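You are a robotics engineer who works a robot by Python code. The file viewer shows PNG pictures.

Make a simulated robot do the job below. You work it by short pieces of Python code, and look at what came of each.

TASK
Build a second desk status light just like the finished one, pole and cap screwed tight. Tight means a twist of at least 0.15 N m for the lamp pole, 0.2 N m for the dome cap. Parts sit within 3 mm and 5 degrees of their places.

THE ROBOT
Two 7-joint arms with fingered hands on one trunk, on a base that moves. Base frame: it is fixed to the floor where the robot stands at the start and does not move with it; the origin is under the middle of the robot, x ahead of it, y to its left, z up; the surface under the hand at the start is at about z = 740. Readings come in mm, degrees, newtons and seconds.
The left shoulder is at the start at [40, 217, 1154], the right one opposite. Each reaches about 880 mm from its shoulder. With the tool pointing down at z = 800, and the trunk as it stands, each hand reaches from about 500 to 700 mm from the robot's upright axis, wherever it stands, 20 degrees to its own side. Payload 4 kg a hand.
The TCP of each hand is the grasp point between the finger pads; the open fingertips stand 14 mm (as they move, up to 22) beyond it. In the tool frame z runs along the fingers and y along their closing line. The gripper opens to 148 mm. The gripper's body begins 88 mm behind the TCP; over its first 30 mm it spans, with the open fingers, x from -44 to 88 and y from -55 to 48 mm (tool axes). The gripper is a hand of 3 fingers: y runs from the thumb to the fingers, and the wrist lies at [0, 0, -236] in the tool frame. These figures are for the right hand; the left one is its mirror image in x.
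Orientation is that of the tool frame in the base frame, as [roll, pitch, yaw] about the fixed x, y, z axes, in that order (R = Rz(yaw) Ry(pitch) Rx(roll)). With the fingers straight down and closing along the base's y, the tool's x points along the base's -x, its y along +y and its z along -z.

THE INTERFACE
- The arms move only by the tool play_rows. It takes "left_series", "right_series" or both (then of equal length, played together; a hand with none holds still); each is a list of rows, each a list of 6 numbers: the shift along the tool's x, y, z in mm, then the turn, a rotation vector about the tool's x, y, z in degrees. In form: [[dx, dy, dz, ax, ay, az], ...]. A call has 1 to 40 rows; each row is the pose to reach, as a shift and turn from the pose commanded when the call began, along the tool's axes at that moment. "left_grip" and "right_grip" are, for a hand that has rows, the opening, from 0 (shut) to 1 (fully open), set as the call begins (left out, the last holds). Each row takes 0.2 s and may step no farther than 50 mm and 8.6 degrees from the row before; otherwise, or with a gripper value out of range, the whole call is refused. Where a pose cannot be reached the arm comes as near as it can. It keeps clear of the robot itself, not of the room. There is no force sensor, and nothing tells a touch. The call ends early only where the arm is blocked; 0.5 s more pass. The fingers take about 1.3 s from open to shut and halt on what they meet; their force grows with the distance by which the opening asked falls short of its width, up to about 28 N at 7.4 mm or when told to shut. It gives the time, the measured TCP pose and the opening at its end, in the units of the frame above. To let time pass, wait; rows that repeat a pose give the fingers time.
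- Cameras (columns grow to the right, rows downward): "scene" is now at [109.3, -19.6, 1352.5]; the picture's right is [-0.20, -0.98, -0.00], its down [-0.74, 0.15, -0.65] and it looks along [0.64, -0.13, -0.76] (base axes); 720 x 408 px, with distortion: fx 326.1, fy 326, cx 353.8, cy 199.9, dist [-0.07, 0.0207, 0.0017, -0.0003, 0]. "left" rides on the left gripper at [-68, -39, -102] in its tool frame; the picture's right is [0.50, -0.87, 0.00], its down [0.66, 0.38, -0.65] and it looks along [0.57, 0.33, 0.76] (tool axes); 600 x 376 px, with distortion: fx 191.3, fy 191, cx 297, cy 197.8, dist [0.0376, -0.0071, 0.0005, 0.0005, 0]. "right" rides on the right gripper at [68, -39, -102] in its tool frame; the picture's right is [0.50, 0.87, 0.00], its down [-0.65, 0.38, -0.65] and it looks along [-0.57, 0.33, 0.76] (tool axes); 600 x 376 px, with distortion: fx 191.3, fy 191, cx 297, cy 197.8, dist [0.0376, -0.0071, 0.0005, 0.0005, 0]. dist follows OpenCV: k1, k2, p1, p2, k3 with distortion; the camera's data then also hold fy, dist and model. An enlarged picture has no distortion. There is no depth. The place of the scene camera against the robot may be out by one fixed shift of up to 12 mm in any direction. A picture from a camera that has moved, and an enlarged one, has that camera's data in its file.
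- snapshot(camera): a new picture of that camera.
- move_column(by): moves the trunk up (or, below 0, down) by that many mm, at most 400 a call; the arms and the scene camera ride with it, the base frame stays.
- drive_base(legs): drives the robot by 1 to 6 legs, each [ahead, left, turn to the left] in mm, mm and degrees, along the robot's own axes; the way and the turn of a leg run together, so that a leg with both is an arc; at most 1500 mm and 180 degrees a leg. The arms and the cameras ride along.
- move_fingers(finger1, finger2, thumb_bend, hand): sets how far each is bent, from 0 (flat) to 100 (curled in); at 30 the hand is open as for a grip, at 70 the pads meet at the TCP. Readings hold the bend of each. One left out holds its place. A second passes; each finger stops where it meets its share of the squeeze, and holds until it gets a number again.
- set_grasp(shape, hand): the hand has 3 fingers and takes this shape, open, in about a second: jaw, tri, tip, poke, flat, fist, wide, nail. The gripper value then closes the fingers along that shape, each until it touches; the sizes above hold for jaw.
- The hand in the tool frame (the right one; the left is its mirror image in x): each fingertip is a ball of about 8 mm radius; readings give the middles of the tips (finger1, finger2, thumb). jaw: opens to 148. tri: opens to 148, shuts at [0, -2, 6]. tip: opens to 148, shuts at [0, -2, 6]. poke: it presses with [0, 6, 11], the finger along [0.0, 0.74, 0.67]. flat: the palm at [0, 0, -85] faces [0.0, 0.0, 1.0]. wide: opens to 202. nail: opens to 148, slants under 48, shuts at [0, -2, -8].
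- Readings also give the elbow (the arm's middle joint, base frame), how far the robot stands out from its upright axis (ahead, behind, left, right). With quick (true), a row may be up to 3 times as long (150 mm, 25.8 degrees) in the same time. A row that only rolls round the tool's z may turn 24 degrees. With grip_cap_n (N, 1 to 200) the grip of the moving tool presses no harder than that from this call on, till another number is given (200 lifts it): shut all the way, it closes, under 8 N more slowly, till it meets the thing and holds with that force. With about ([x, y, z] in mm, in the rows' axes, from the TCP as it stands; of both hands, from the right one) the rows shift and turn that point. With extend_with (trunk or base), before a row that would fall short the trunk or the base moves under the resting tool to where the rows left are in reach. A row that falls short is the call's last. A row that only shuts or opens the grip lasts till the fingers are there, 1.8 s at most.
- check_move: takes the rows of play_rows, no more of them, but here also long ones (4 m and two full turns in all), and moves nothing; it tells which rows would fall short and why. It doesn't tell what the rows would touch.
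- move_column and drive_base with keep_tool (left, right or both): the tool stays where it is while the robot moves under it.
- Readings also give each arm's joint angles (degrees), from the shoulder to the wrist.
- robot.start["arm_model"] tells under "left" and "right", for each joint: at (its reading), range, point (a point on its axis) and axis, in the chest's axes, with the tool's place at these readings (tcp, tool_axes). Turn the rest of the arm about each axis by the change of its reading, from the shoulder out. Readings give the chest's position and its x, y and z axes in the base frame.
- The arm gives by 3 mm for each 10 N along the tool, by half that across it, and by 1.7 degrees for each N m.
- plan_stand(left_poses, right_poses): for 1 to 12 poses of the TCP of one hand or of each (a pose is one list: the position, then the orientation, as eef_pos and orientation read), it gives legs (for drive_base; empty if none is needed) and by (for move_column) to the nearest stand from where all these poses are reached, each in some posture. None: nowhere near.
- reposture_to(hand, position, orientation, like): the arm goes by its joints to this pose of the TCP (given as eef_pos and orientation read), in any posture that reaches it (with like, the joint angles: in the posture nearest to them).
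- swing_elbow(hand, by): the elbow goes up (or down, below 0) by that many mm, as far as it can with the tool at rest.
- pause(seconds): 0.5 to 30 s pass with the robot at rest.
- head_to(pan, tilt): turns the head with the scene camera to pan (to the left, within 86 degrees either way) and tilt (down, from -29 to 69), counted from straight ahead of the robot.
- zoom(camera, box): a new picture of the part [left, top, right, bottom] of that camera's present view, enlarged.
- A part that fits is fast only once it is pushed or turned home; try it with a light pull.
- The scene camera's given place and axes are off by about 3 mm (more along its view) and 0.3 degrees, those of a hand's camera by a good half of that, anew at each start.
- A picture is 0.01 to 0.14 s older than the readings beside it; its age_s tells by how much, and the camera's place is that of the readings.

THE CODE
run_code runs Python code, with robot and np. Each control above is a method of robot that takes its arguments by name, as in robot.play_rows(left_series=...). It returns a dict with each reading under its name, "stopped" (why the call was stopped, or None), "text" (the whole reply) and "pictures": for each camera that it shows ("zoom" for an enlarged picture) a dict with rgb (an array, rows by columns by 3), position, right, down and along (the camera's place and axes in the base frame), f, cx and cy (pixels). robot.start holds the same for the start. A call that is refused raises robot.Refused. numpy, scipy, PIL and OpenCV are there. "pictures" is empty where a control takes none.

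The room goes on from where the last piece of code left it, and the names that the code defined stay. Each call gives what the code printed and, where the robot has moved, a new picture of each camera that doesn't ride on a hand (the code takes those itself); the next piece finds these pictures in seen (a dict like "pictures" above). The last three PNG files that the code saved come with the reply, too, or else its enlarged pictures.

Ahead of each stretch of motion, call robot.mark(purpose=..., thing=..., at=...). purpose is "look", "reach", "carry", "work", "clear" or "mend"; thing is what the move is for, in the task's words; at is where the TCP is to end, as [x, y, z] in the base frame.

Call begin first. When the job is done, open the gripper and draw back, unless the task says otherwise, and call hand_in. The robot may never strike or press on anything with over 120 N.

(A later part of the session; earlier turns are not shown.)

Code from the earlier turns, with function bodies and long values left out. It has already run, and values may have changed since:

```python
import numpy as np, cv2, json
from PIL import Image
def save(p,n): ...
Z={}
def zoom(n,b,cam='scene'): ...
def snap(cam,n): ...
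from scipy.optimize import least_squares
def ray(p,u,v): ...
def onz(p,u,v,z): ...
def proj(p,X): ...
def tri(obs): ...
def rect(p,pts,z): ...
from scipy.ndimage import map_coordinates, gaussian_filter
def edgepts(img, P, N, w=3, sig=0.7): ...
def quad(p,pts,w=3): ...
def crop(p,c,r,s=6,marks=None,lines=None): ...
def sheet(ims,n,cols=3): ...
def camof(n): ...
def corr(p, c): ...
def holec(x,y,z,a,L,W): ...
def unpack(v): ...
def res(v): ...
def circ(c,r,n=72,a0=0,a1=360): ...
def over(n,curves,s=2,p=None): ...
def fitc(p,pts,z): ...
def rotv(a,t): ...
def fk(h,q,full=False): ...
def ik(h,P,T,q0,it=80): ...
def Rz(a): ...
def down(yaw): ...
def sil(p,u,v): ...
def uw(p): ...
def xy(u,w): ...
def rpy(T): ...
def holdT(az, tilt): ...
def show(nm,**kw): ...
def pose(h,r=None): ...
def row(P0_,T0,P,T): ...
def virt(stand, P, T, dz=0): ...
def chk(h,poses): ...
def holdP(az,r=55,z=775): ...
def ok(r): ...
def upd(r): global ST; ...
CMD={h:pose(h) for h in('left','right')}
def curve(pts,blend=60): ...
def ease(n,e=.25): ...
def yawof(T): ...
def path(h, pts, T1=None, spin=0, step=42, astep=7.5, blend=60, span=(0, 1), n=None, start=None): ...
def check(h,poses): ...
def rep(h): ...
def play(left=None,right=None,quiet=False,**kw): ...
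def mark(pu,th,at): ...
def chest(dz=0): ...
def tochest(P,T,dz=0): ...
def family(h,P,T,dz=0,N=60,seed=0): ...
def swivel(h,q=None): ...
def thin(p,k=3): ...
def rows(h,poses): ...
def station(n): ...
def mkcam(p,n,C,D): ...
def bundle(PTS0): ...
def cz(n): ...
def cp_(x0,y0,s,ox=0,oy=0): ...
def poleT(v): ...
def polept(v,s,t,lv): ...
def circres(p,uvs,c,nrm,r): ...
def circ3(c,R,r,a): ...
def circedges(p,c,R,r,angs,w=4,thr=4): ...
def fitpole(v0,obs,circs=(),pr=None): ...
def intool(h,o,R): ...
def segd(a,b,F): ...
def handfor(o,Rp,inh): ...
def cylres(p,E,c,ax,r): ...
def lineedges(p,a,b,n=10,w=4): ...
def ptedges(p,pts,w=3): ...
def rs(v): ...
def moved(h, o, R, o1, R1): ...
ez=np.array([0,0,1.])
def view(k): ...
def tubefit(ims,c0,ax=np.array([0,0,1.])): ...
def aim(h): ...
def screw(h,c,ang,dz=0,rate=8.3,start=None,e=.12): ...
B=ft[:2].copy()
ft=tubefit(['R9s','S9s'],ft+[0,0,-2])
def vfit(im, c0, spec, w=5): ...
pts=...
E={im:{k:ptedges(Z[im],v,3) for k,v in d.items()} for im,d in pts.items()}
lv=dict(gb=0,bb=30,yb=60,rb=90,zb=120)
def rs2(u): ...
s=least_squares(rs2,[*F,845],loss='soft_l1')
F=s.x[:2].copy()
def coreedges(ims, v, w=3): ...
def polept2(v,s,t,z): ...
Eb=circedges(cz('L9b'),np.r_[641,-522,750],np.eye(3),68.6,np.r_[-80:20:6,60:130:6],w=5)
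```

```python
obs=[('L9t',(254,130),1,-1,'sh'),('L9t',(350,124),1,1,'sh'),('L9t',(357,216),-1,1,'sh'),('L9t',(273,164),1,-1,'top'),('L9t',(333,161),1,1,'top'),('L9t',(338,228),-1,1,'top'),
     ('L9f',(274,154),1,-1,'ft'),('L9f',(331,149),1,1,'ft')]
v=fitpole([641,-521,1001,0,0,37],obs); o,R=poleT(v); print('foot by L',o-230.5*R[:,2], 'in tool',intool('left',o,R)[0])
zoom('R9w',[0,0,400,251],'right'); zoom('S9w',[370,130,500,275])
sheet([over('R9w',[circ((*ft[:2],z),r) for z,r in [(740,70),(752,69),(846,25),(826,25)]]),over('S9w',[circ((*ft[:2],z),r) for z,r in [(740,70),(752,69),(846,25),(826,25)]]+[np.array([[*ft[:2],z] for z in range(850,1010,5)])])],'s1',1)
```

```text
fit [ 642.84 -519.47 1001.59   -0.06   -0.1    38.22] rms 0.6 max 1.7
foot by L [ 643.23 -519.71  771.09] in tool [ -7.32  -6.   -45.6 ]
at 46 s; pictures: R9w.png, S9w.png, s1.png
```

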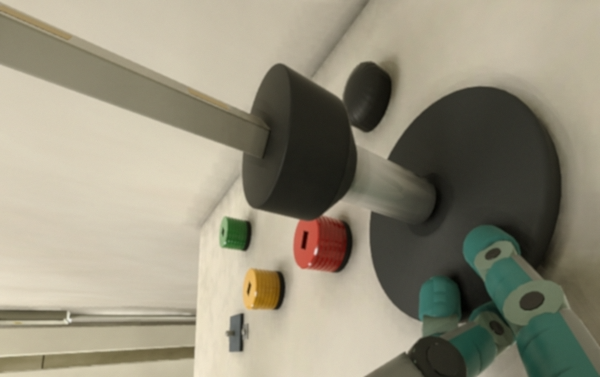

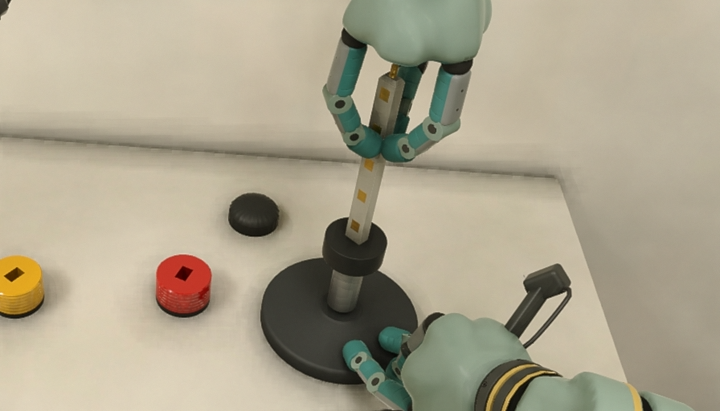

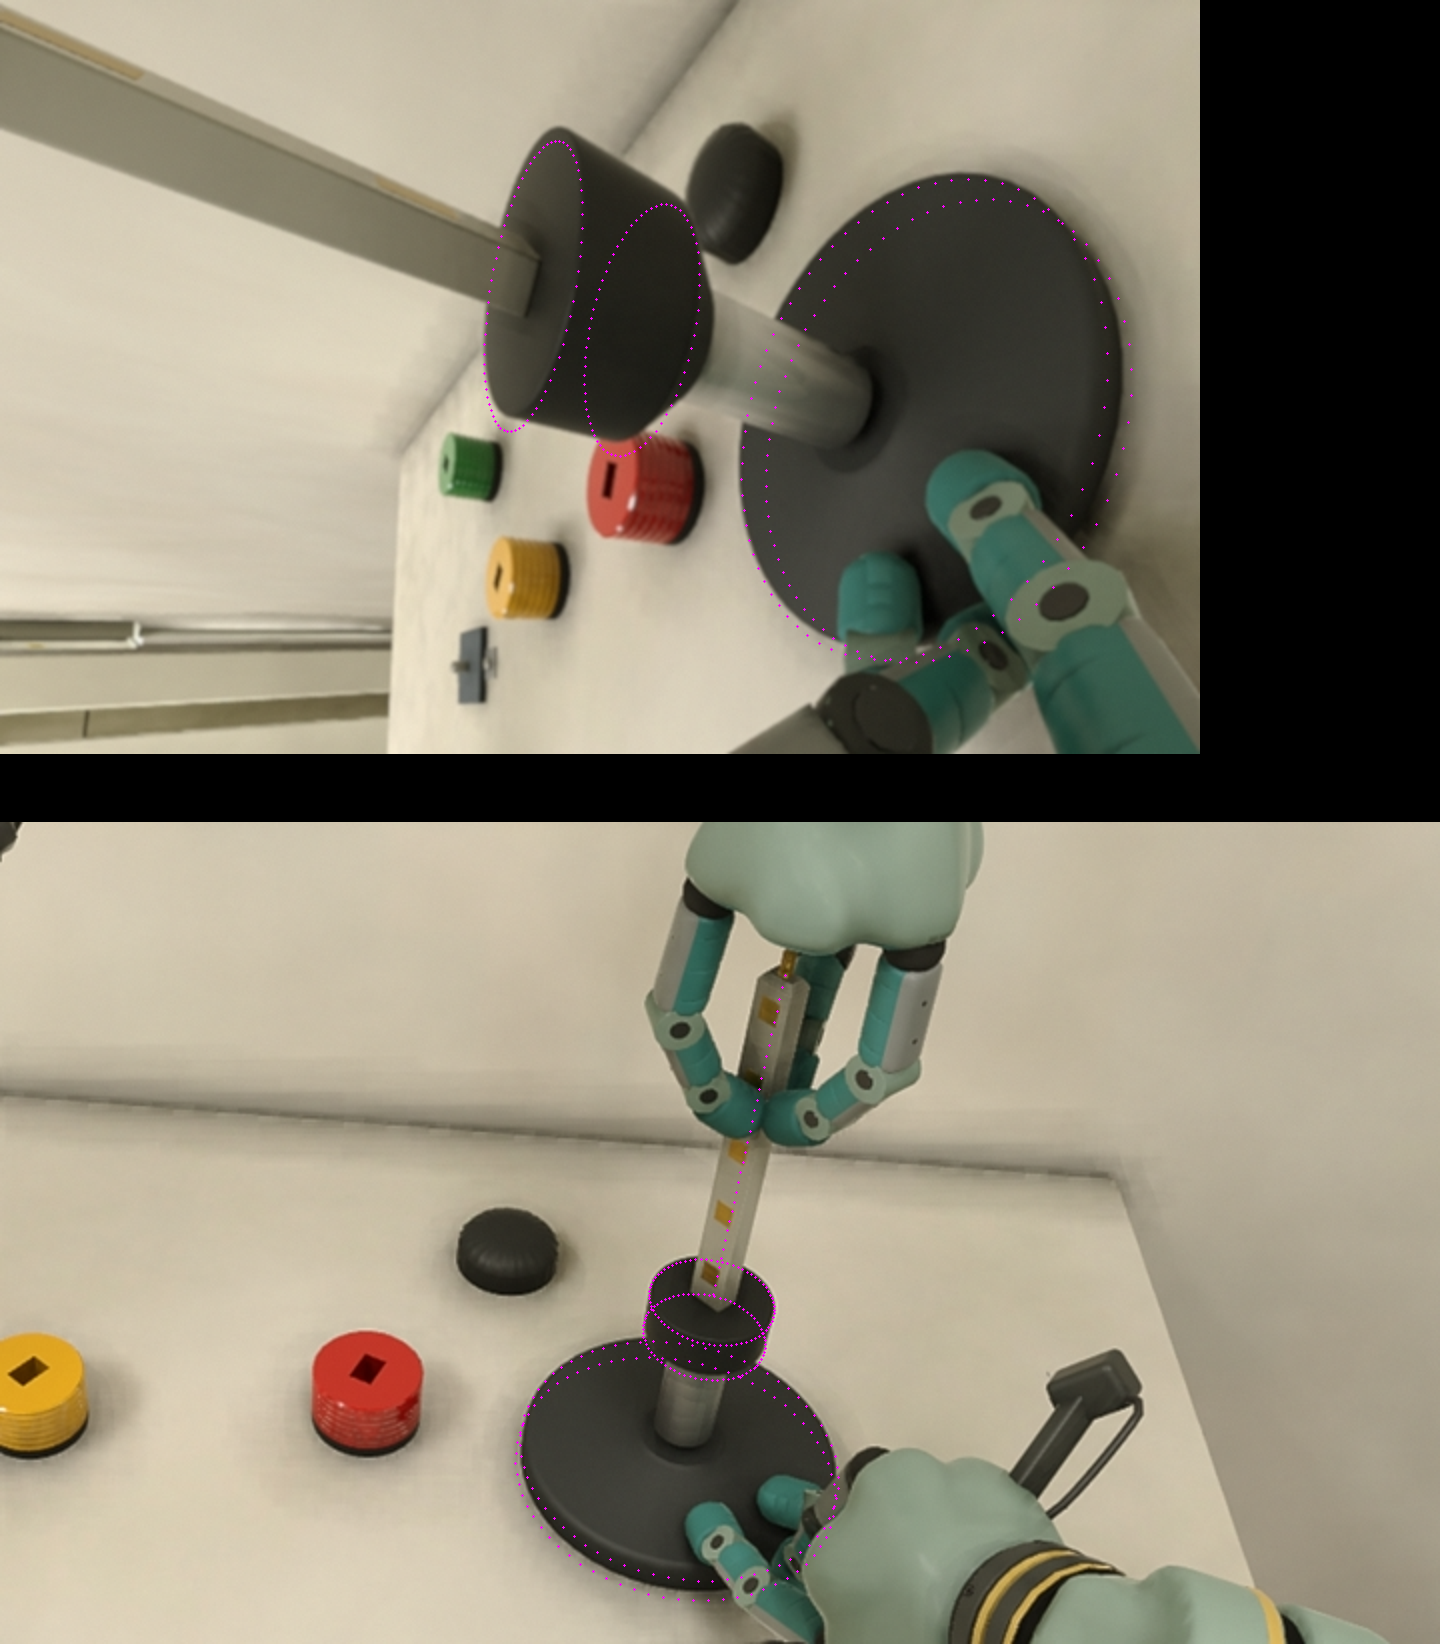

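```python
def silfit(ims,c,ax,parts,w=(8,3)):
    # parts: (z0,z1,r) cylinders along ax from c; fits c(xy) and lean from side silhouettes
    u=np.r_[c[:2],0,0]; z0=c[2]
    def ca(u): a=np.array([u[2]/57.3,u[3]/57.3,1]); return np.r_[u[:2],z0],a/np.linalg.norm(a)
    for ww in w:
        cc,a=ca(u); E=[]
        for im in ims:
            p=cz(im); d=p['position']-cc; az=np.degrees(np.arctan2(d[1],d[0]))
            for za,zb,r in parts:
                for sg in(-1,1):
                    q=circ3(cc,np.eye(3),r,[az+sg*np.degrees(np.arccos(r/np.linalg.norm(d[:2])))])[0]; uv=proj(p,[q+a*za,q+a*zb]); E.append((im,r,lineedges(p,*uv,10,ww)))
        s=least_squares(lambda u:np.concatenate([cylres(cz(im),e,*ca(u),r) for im,r,e in E]),u,loss='cauchy'); u=s.x
    print(u,np.median(np.abs(s.fun))); return u
silfit(['R9w','S9s'],np.array([*ft[:2],770]),ez,[(3,30,12.45),(58,74,25)])
for k,c0 in(('L5b',(641,-519)),('L9b',(642,-520))):
    p=cz(k); d=p['position']-np.r_[c0,750]; az=np.degrees(np.arctan2(d[1],d[0]))
    Eb=circedges(p,np.r_[c0,750],np.eye(3),68.6,az+np.r_[-140:-30:6,40:140:6],w=5)
    print(k,az,least_squares(lambda u:circres(p,Eb,np.r_[u[:2],750],ez,u[2]),[*B,69],loss='cauchy').x)
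```

```text
[ 641.74 -521.85    0.38   -0.16] 0.17653686932836044
L5b -179.3878271933588 [ 641.23 -516.39   68.69]
L9b 33.80509470407771 [ 642.88 -519.91   68.69]
at 46 s; pictures: none, as the robot has not moved
```

```python
BL=np.array([642.9,-519.7])
p2=screw('left',(641.9,-520.9),-162,0); sh=np.array([.7,.8,.5]); p2=[(p+sh*min(1,(i+1)/6),T) for i,(p,T) in enumerate(p2)]
print(check('left',p2))
mark('work','lamp pole',p2[-1][0])
play(left=p2); rep('right')
view('A'); zoom('LAf',[246,88,346,151],'left')
sheet([Image.fromarray(Z[n]['rgb']) for n in['RAs','LAt','SAs','LAf']],'s1',2)
```

```text
every row is in reach
["left joints allow a turn about the tool's z of: [30.0, -340.0]"]
left [ 647.6 -514.4  954.8] [179.9, 1.4, 81.7] err(base) [-1.45 -0.34  3.22] rot [-0.24 -0.47 -0.15] w 9.9 
  q [105.6, 47.8, -110.0, 76.9, -108.3, 99.9, -142.9] elbow [555.1, -246.5, 1215.0] tips [[-8.0, 4.8, 3.9], [6.6, 2.2, 4.3], [0.6, -11.5, 3.7]] chest z 1151.0 t 51.1
right [ 589.5 -540.5  784.8] [-121.8, -7.0, -63.6] err(base) [0.52 1.85 5.28] rot [ 0.47 -0.   -0.26] w 142.0 
  q [53.9, -11.5, -73.6, 53.0, -121.1, 33.6, -39.7] elbow [127.2, -646.0, 949.2] tips [[13.9, 13.4, 14.7], [-15.5, 9.4, 14.9], [0.3, 33.8, -10.9]] chest z 1151.0 t 51.1
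at 51 s; pictures: scene, SAs.png, LAf.png, s1.png
```

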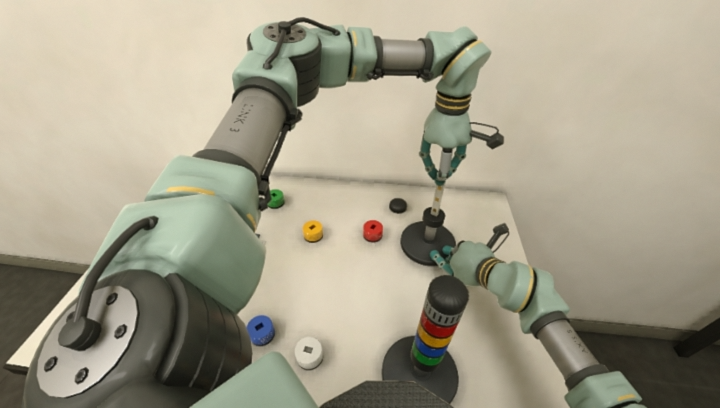

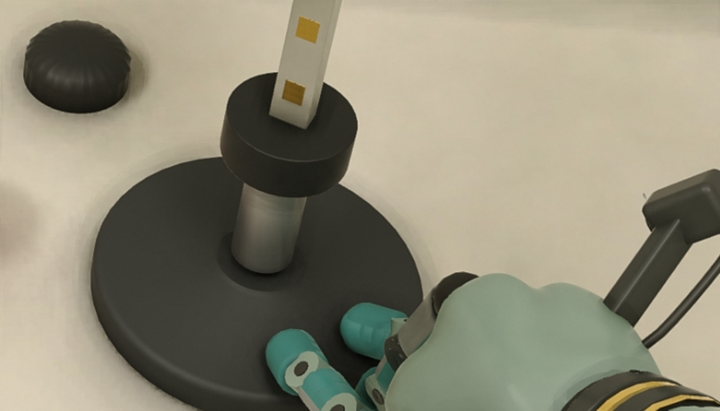

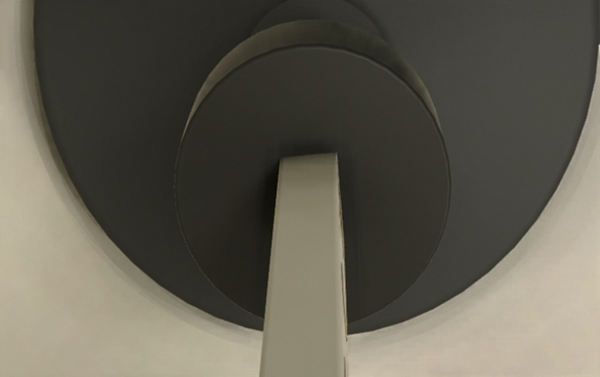

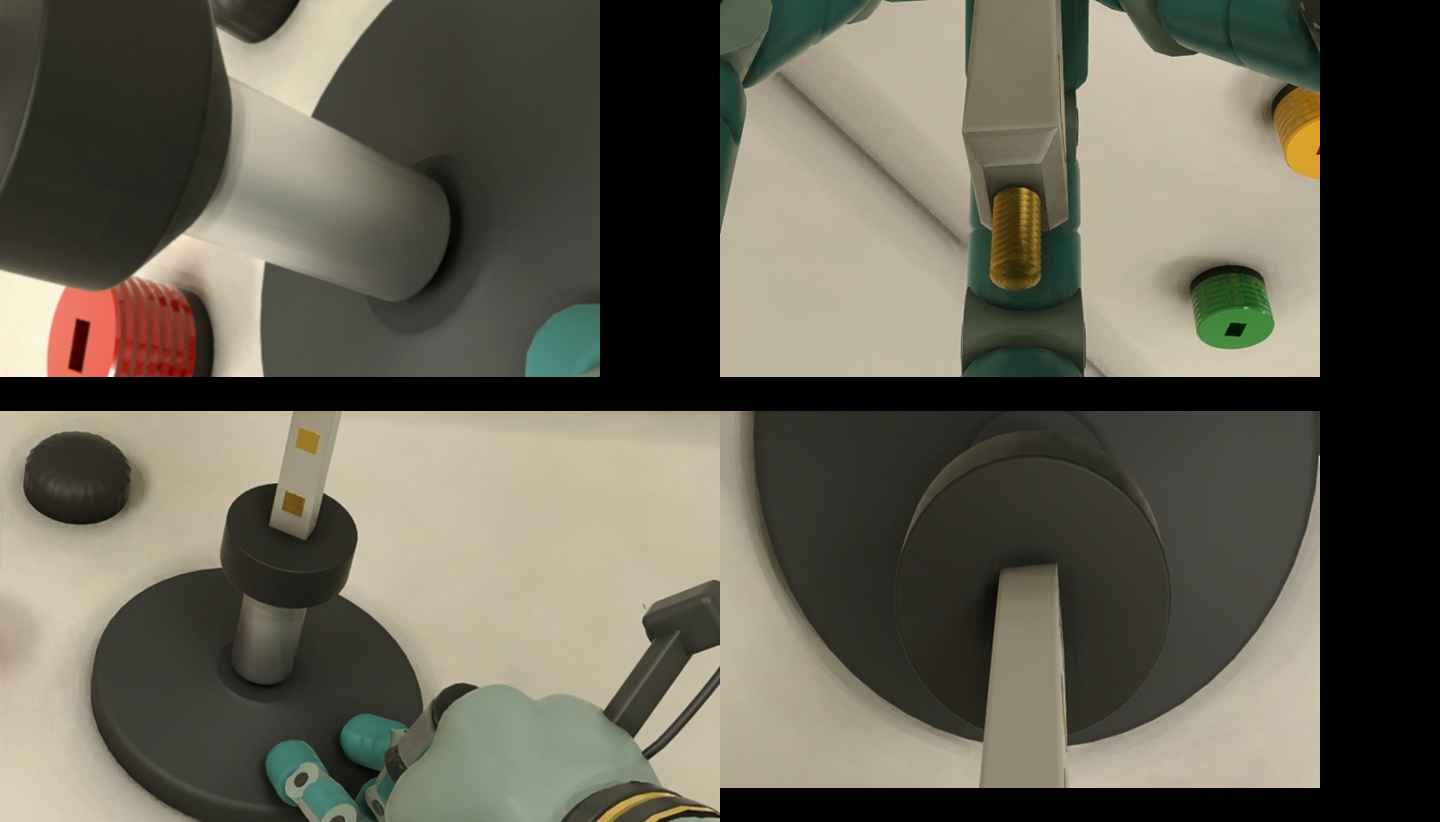

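```python
def gap(k,show=False):
    ims=[f'R{k}s',f'S{k}s']; u=silfit(ims,np.array([641.5,-521.5,770]),ez,[(3,25,12.45)],w=(7,2.5)); c=np.r_[u[:2],0]; p=cz(ims[0]); az=np.degrees(np.arctan2(*(p['position']-c)[1::-1]))
    # colour profile along the near meridian, at tube radius
    zs=np.arange(758,776,.1); im=gaussian_filter(p['rgb'].astype(float).mean(2),.7); prof=0
    for da in range(-30,31,5):
        q=circ3(c,np.eye(3),12.45,[az+da])[0]; uv=proj(p,q+np.outer(zs,ez)); prof=prof+map_coordinates(im,[uv[:,1],uv[:,0]],order=1)
    g=np.gradient(prof); zf=zs[np.argmax(g)]; prof2=0; zs2=np.arange(757,768,.1)
    for da in range(-60,61,5):
        q=circ3(c,np.eye(3),17,[az+da])[0]; uv=proj(p,q+np.outer(zs2,ez)); prof2=prof2+map_coordinates(im,[uv[:,1],uv[:,0]],order=1)
    g2=np.gradient(gaussian_filter(prof2,2)); print(k,'foot z',round(zf,1),'boss edge',round(zs2[np.argmin(g2)],1))
for k in(8,9,'A'): gap(k)
def bright(n,g=2.5):
    return Image.fromarray(np.clip(Z[n]['rgb']*g,0,255).astype(np.uint8))
sheet([bright(n).crop((330,130,530,360)).resize((500,575),Image.BICUBIC) for n in['R8s','R9s','RAs']],'s1',3)
```

```text
[ 641.18 -519.77   -0.67    0.41] 0.16520803030028014
8 foot z 770.9 boss edge 763.7
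[ 641.79 -521.88    0.45   -0.26] 0.26224376820306217
9 foot z 768.0 boss edge 761.3
[ 642.01 -519.9     5.3    -1.79] 0.2927008840349939
A foot z 766.8 boss edge 767.5
at 51 s; pictures: s1.png
```

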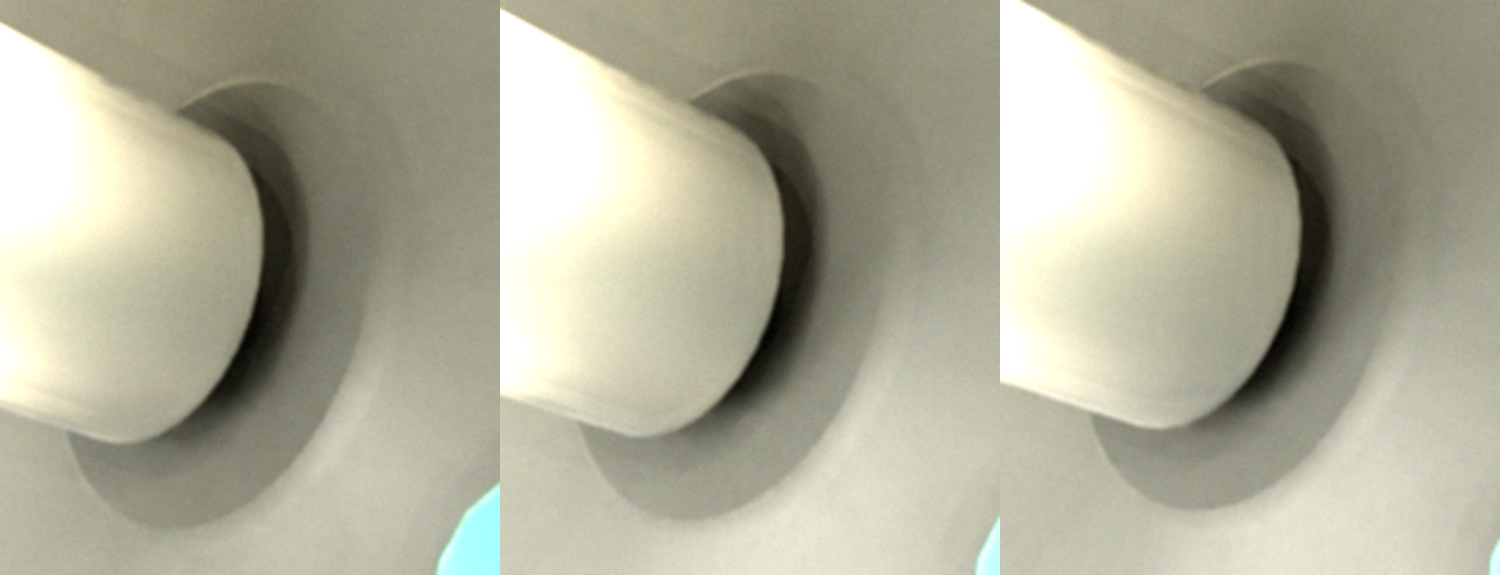

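```python
obs=[('LAt',(243,133),1,-1,'sh'),('LAt',(340,127),1,1,'sh'),('LAt',(349,219),-1,1,'sh'),('LAt',(262,167),1,-1,'top'),('LAt',(322,163),1,1,'top'),('LAt',(329,231),-1,1,'top'),
     ('LAf',(280,157),1,-1,'ft'),('LAf',(337,152),1,1,'ft')]
vA=fitpole([642,-520,1000,0,0,236],obs); o,R=poleT(vA); print('foot',o-230.5*R[:,2],intool('left',o,R))
BL=np.array([642.3,-519.5])
yaw0=yawof(CMD['left'][1]); psi=vA[5]
# finger1 (tool angle 150) along the core's long axis: base direction = yaw-150
al=((psi+150-yaw0)%180); al+=180 if al<160 else 0; print('yaw0',yaw0,'psi',psi,'unwind',al)
c0=(np.r_[BL,954.],down(yaw0))
def roll(h,ang,dz=0,start=None,rate=23): 
    p,T=start or CMD[h]; return screw(h,p,ang,dz,rate=rate,start=(p,T),e=.15)
pa=[CMD['left']]+path('left',[c0[0]],c0[1],n=2)+roll('left',al,start=c0)
print(len(pa),check('left',pa))
mark('reach','lamp pole',c0[0])
play(left=pa,left_grip=.27)
zoom('LBt',[226,190,366,278],'left'); zoom('LBf',[246,88,346,151],'left'); snap('left','LB')
sheet([Image.fromarray(Z[n]['rgb']) for n in['LBt','LBf','LB']],'s1',2)
```

```text
fit [ 640.37 -520.84 1002.15    0.18   -0.    237.04] rms 0.68 max 1.7
foot [ 640.37 -520.11  771.65] (array([ -8.57,  -6.15, -47.16]), array([[-0.91, -0.42, -0.03],
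       [-0.42,  0.91,  0.  ],
       [ 0.02,  0.01, -1.  ]]))
yaw0 81.54659745740598 psi 237.03592765969572 unwind 305.48933020228975
18 every row is in reach
["left joints allow a turn about the tool's z of: [330.0, -30.0]"]
left [ 640.5 -520.   956. ] [179.9, -0.1, 26.9] err(base) [-1.8 -0.5  2. ] rot [-0.1   0.1   0.14] w 39.7 
  q [86.6, 47.1, -75.8, 77.2, -139.4, 125.6, 151.7] elbow [558.3, -254.7, 1143.9] tips [[-24.1, 14.6, 6.3], [23.3, 13.9, 6.6], [0.1, -27.6, 6.2]] chest z 1151.0 t 56.1
at 56 s; pictures: scene, LBf.png, LB.png, s1.png
```

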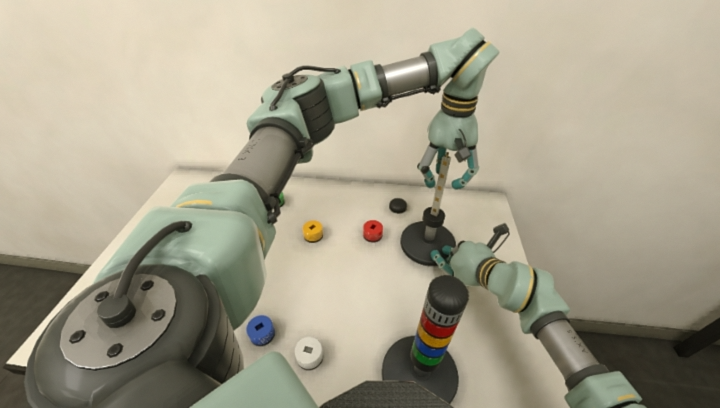

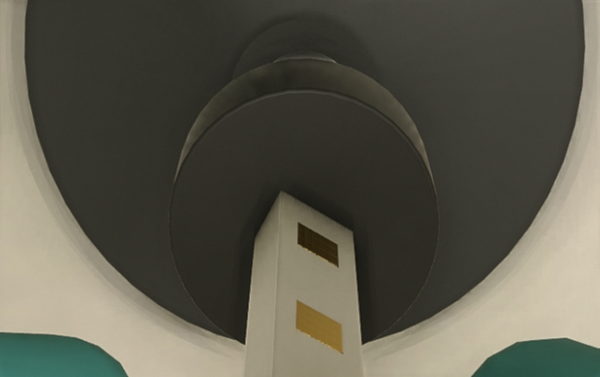

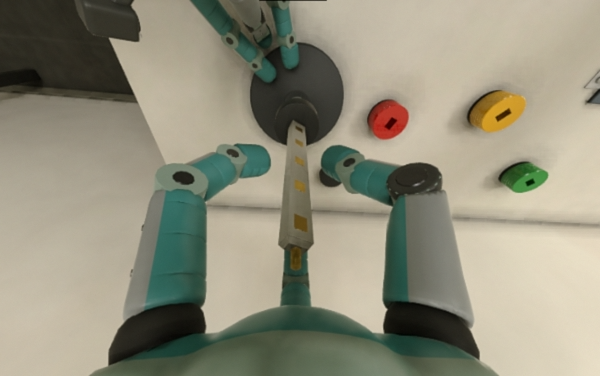

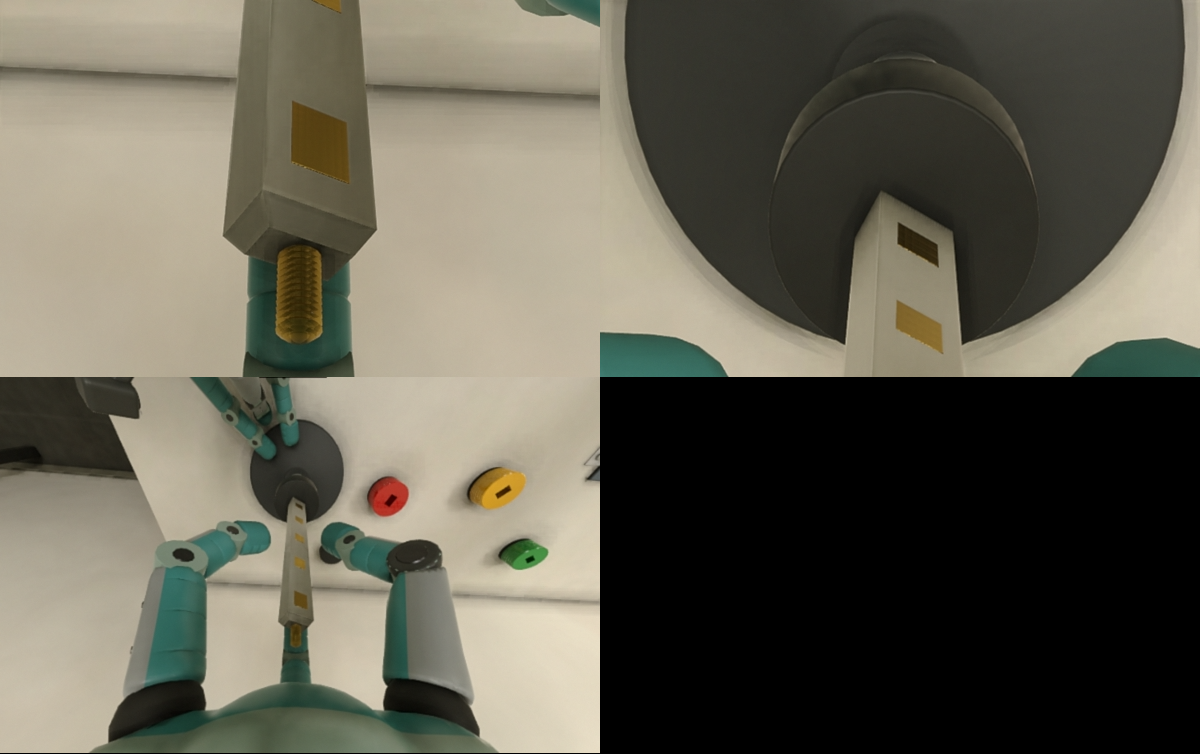

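```python
obs=[('LBt',(224,235),-1,-1,'sh'),('LBt',(263,191),-1,1,'sh'),('LBt',(377,231),1,1,'sh'),('LBf',(281,191),-1,1,'ft'),('LBf',(353,232),1,1,'ft'),('LBf',(255,240),-1,-1,'ft')]
for sg,sg2 in[(1,1),(-1,1),(1,-1),(-1,-1)]:
    ob=[(im,uv,s*sg,t*sg2,lv) for im,uv,s,t,lv in obs]; r=np.concatenate([proj(cz(im),polept([641,-520,1001,0,0,237],s,t,lv))[0]-uv for im,uv,s,t,lv in ob])
    if np.abs(r).max()<30: vB=fitpole([641,-520,1001,0,0,237],ob); print(sg,sg2)
o,R=poleT(vB); print(intool('left',o,R))
p=cz('LBt'); q=quad(Z['LBt'],[(293,100),(347,122),(350,183),(291,164)])
nrm=R[:,1]*np.sign(R[:,1]@(p['position']-o))
for uv in q:
    d=ray(p,*uv); X=p['position']+d*((o+5*nrm-p['position'])@nrm)/(d@nrm); print(R.T@(X-o))
```

```text
fit [ 641.31 -517.7  1001.26    0.23    0.1   237.23] rms 0.65 max 1.5
-1 1
(array([  1.84,  -1.61, -45.26]), array([[-0.86,  0.5 ,  0.  ],
       [ 0.5 ,  0.86,  0.01],
       [ 0.  ,  0.01, -1.  ]]))
[  4.09  -5.   -15.5 ]
[ -3.9   -5.   -15.46]
[-3.86 -5.   -5.12]
[ 4.18 -5.   -5.82]
at 56 s; pictures: none, as the robot has not moved
```

```python
p1=path('left',[CMD['left'][0]+[.9,1.4,0]],n=1)
mark('work','lamp pole',p1[-1][0])
play(left=p1+p1+p1,left_grip=0)
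p2=roll('left',-322,0)
p2d=roll('left',-322,-3.5)
try: play(left=p2d)
except robot.Refused as e:
    print('refused',e); play(left=path('left',[CMD['left'][0]+[0,0,-3]],n=1)+roll('left',-322,start=(CMD['left'][0]+[0,0,-3],CMD['left'][1])))
view('C'); zoom('LCf',[246,88,346,151],'left')
sheet([Image.fromarray(Z[n]['rgb']) for n in['RCs','LCt','SCs','LCf']],'s1',2)
sheet([bright(n).crop((330,130,530,360)).resize((500,575),Image.BICUBIC) for n in['RAs','RCs']],'s2',3)
```

```text
["left joints allow a turn about the tool's z of: [330.0, -30.0]"]
left [ 642.  -518.7  955.2] [179.9, -0.1, 27.0] err(base) [-1.2 -0.6  1.2] rot [-0.1   0.1   0.04] w 7.2 
  q [86.5, 47.3, -75.7, 77.3, -139.3, 125.5, 151.7] elbow [555.8, -256.4, 1141.9] tips [[-12.1, 6.9, 7.4], [13.2, 8.2, 6.5], [-0.2, -12.0, 7.1]] chest z 1151.0 t 57.4
["left joints allow a turn about the tool's z of: [10.0, -350.0]"]
left [ 641.6 -521.7  951.3] [179.9, 0.2, 64.8] err(base) [-1.6 -3.6  0.8] rot [-0.1  -0.2   0.24] w 9.4 
  q [106.8, 46.1, -113.1, 77.2, -106.4, 98.5, -157.8] elbow [549.5, -255.1, 1219.5] tips [[-6.9, 4.2, 4.8], [9.3, 6.6, 3.6], [0.2, -9.0, 4.6]] chest z 1152.3 t 61.2
at 61 s; pictures: scene, LCf.png, s1.png, s2.png
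```

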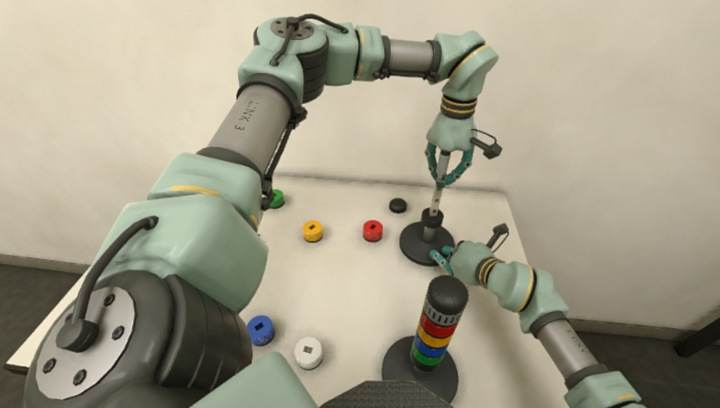

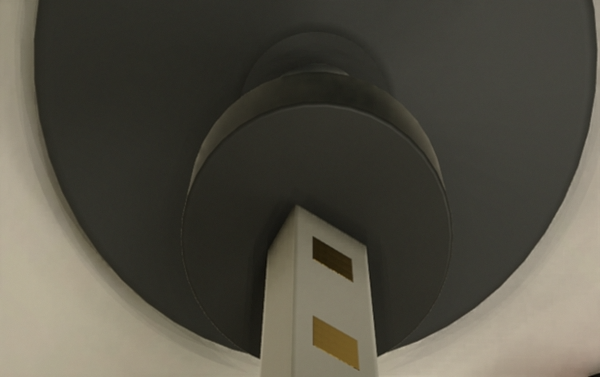

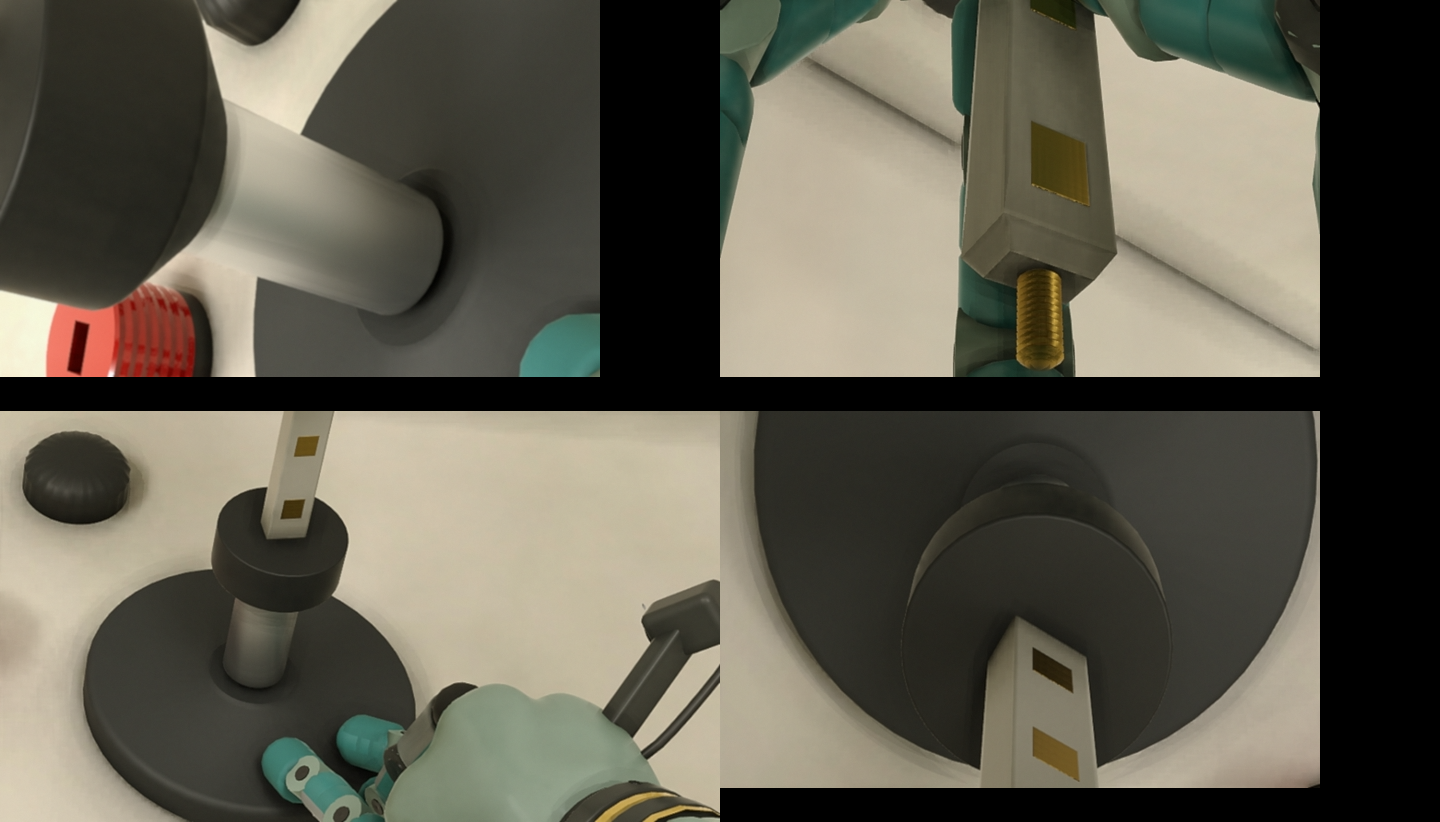

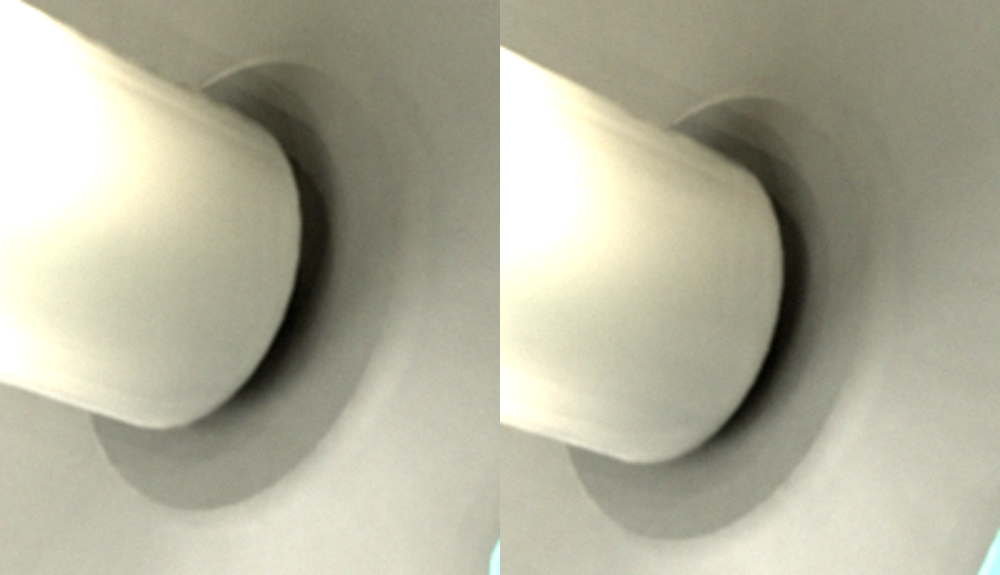

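```python
def autofit(v0,obs):
    best=None
    for sg,sg2 in[(1,1),(-1,1),(1,-1),(-1,-1)]:
        ob=[(im,uv,s*sg,t*sg2,lv) for im,uv,s,t,lv in obs]; r=np.concatenate([proj(cz(im),polept(v0,s,t,lv))[0]-uv for im,uv,s,t,lv in ob])
        if best is None or r@r<best[0]: best=(r@r,ob)
    v=fitpole(v0,best[1]); o,R=poleT(v); ot,Rt=intool('left',o,R); print('in tool',ot,'tool angle',np.degrees(np.arctan2(Rt[1,0],Rt[0,0]))%180,'foot',o-230.5*R[:,2]); return v
vC=autofit([639,-518,1000,0,0,275],[('LCt',(241,256),-1,-1,'sh'),('LCt',(282,211),-1,1,'sh'),('LCt',(397,252),1,1,'sh'),('LCf',(297,205),-1,1,'ft'),('LCf',(367,247),1,1,'ft'),('LCf',(268,254),-1,-1,'ft')])
rep('right')
```

```text
fit [ 640.09 -516.32 1000.38    0.34   -0.04  274.61] rms 0.73 max 1.5
in tool [  4.06  -3.57 -49.1 ] tool angle 150.19147582530155 foot [ 640.25 -514.96  769.89]
right [ 590.5 -541.4  786.2] [-121.8, -7.0, -63.7] err(base) [1.52 0.95 6.68] rot [ 0.46  0.08 -0.21] w 142.1 
  q [53.9, -11.6, -73.6, 52.8, -121.1, 33.5, -39.7] elbow [124.9, -646.3, 950.8] tips [[11.9, 13.1, 13.9], [-16.3, 6.5, 14.4], [0.3, 33.8, -10.9]] chest z 1152.3 t 61.2
at 61 s; pictures: none, as the robot has not moved
```

```python
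def stroke(v,endang,off,ang,z,dz,cap,k):
    # open, wind back so that the finger at tool angle endang lies along the core's long axis, close, turn
    o,R=poleT(v); ax=(o-115*R[:,2])[:2]-np.array([-1.0,-.5]); y0=yawof(CMD['left'][1]); al=(v[5]+endang-y0)%180; al+=180 if al<170 else 0
    T1=down(y0+al); e=np.radians(endang); P1=np.r_[ax,z]+T1@np.array([np.cos(e),np.sin(e),0])*off
    p0,T0=CMD['left']; pr=roll('left',al,start=(p0,down(y0))); n=len(pr); ctr=np.r_[ax,z]
    pa=[(p0,T0),(p0+(ctr-p0)*.5,down(y0))]+[(ctr+(P1-ctr)*max(0,(i+1-(n-4))/4),T) for i,(p,T) in enumerate(pr)]
    print('unwind',al,check('left',pa))
    mark('reach','lamp pole',P1); play(left=pa,left_grip=.27)
    mark('work','lamp pole',P1); play(left=[CMD['left']],left_grip=0,grip_cap_n=cap)
    p2=screw('left',ax,ang,dz,rate=23,e=.15); print(check('left',p2)); play(left=p2)
    view(k); zoom(f'L{k}f',[246,88,346,151],'left')
    sheet([Image.fromarray(Z[n]['rgb']) for n in[f'R{k}s',f'L{k}t',f'S{k}s',f'L{k}f']],'s1',2)
stroke(vC,270,4.0,-300,953,-3.5,20,'D')
sheet([bright(n).crop((330,130,530,360)).resize((500,575),Image.BICUBIC) for n in['RCs','RDs']],'s2',3)
```

```text
unwind 299.5723554710039 every row is in reach
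["left joints allow a turn about the tool's z of: [310.0, -50.0]"]
left [ 639.4 -511.3  954.1] [179.9, -0.1, 4.2] err(base) [-1.45 -0.15  1.1 ] rot [-0.1   0.1   0.41] w 40.0 
  q [87.9, 48.9, -78.8, 79.2, -136.0, 123.0, 131.1] elbow [557.9, -245.0, 1148.6] tips [[-25.2, 14.2, 6.2], [23.6, 13.5, 6.2], [-0.7, -27.8, 5.9]] chest z 1152.7 t 66.0
["left joints allow a turn about the tool's z of: [310.0, -50.0]"]
left [ 639.9 -511.1  953.1] [-179.8, -0.2, 4.3] err(base) [-0.95  0.05  0.1 ] rot [0.2  0.2  0.31] w 5.3 
  q [87.8, 49.0, -78.8, 79.2, -136.0, 123.0, 131.3] elbow [556.5, -243.2, 1148.7] tips [[-8.1, 3.5, 5.4], [12.0, 5.7, 5.0], [0.0, -6.1, 5.2]] chest z 1152.7 t 68.4
every row is in reach
["left joints allow a turn about the tool's z of: [10.0, -350.0]"]
left [ 634.  -513.7  950.4] [-179.8, 0.1, 64.7] err(base) [-3.56 -0.28  0.9 ] rot [ 0.2  -0.1  -0.09] w 5.0 
  q [107.0, 47.5, -112.9, 79.9, -106.9, 98.6, -156.6] elbow [550.5, -244.6, 1218.7] tips [[-8.5, 1.0, 4.9], [11.1, 5.3, 4.9], [-0.1, -5.3, 4.4]] chest z 1152.7 t 72.0
at 72 s; pictures: scene, LDf.png, s1.png, s2.png
```

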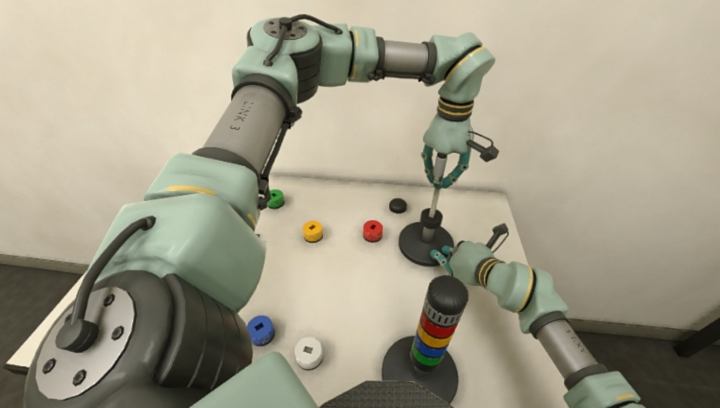

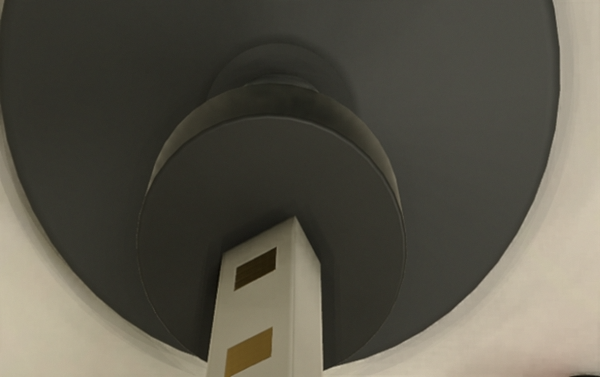

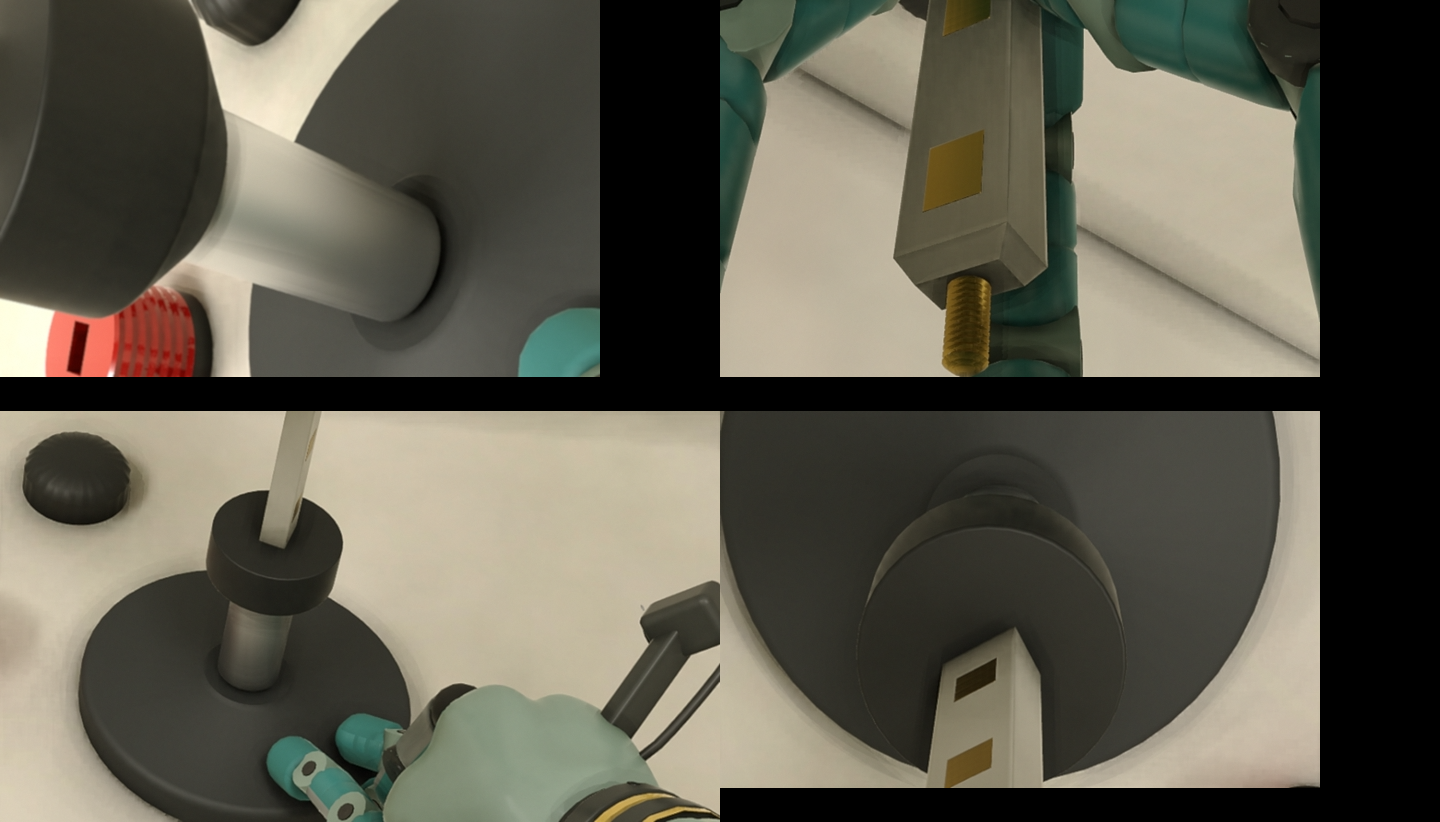

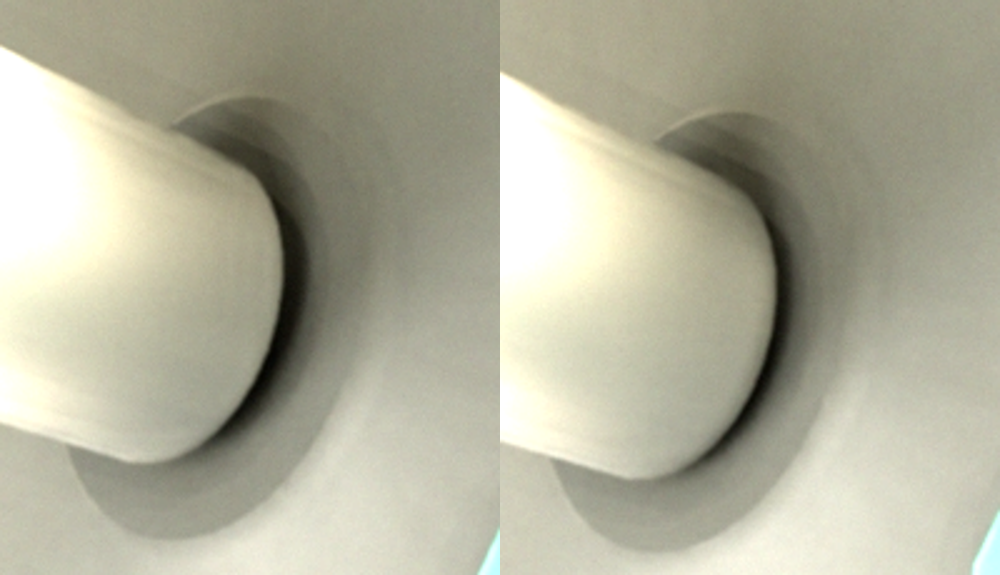

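```python
vD=autofit([638,-514,999,0,0,335],[('LDt',(174,258),-1,1,'sh'),('LDt',(287,220),1,1,'sh'),('LDt',(328,266),1,-1,'sh'),('LDf',(221,253),-1,1,'ft'),('LDf',(295,216),1,1,'ft'),('LDf',(321,264),1,-1,'ft')])
stroke(vD,30,4.8,-300,952,-3.5,24,'E'); rep('right')
sheet([bright(n).crop((330,130,530,360)).resize((500,575),Image.BICUBIC) for n in['RDs','REs']],'s2',3)
```

```text
fit [ 638.88 -514.41  999.25    0.21   -0.03  332.36] rms 0.83 max 1.9
in tool [  1.35   4.54 -48.87] tool angle 92.33509815022735 foot [ 639.01 -513.58  768.76]
unwind 297.7563247886613 every row is in reach
["left joints allow a turn about the tool's z of: [310.0, -60.0]"]
left [ 642.1 -516.7  951.5] [179.8, -0.2, 2.3] err(base) [-2.09 -0.98 -0.5 ] rot [-0.2   0.2   0.06] w 39.1 
  q [86.7, 48.2, -77.2, 78.0, -137.4, 123.2, 128.4] elbow [556.8, -250.0, 1148.9] tips [[-24.2, 13.8, 6.7], [23.6, 13.7, 6.0], [1.3, -27.7, 6.2]] chest z 1155.0 t 76.9
["left joints allow a turn about the tool's z of: [310.0, -60.0]"]
left [ 643.5 -517.8  952.8] [179.8, -0.3, 2.3] err(base) [-0.69 -2.08  0.8 ] rot [-0.2   0.3   0.07] w 8.6 
  q [86.7, 48.1, -77.3, 77.8, -137.5, 123.1, 128.3] elbow [556.8, -250.0, 1148.9] tips [[-10.3, 6.4, 5.0], [9.2, 4.4, 6.1], [0.3, -11.2, 5.0]] chest z 1155.0 t 78.7
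every row is in reach
["left joints allow a turn about the tool's z of: [10.0, -360.0]"]
left [ 645.7 -509.8  952. ] [179.5, 0.2, 62.5] err(base) [1.71 1.13 3.5 ] rot [-0.5  -0.2  -0.14] w 8.2 
  q [106.3, 47.9, -112.4, 78.5, -107.7, 98.1, -160.0] elbow [554.4, -242.4, 1218.7] tips [[-9.1, 6.5, 4.1], [4.8, 2.7, 4.3], [0.3, -11.2, 5.0]] chest z 1155.0 t 82.4
right [ 590.1 -541.5  785.1] [-121.8, -6.9, -63.8] err(base) [1.12 0.85 5.58] rot [ 0.45  0.11 -0.07] w 142.3 
  q [53.0, -11.9, -72.1, 52.3, -121.9, 34.1, -41.2] elbow [126.6, -641.3, 951.2] tips [[15.2, 13.0, 14.8], [-16.6, 8.7, 12.9], [0.3, 33.8, -10.9]] chest z 1155.0 t 82.4
at 82 s; pictures: scene, LEf.png, s1.png, s2.png
```

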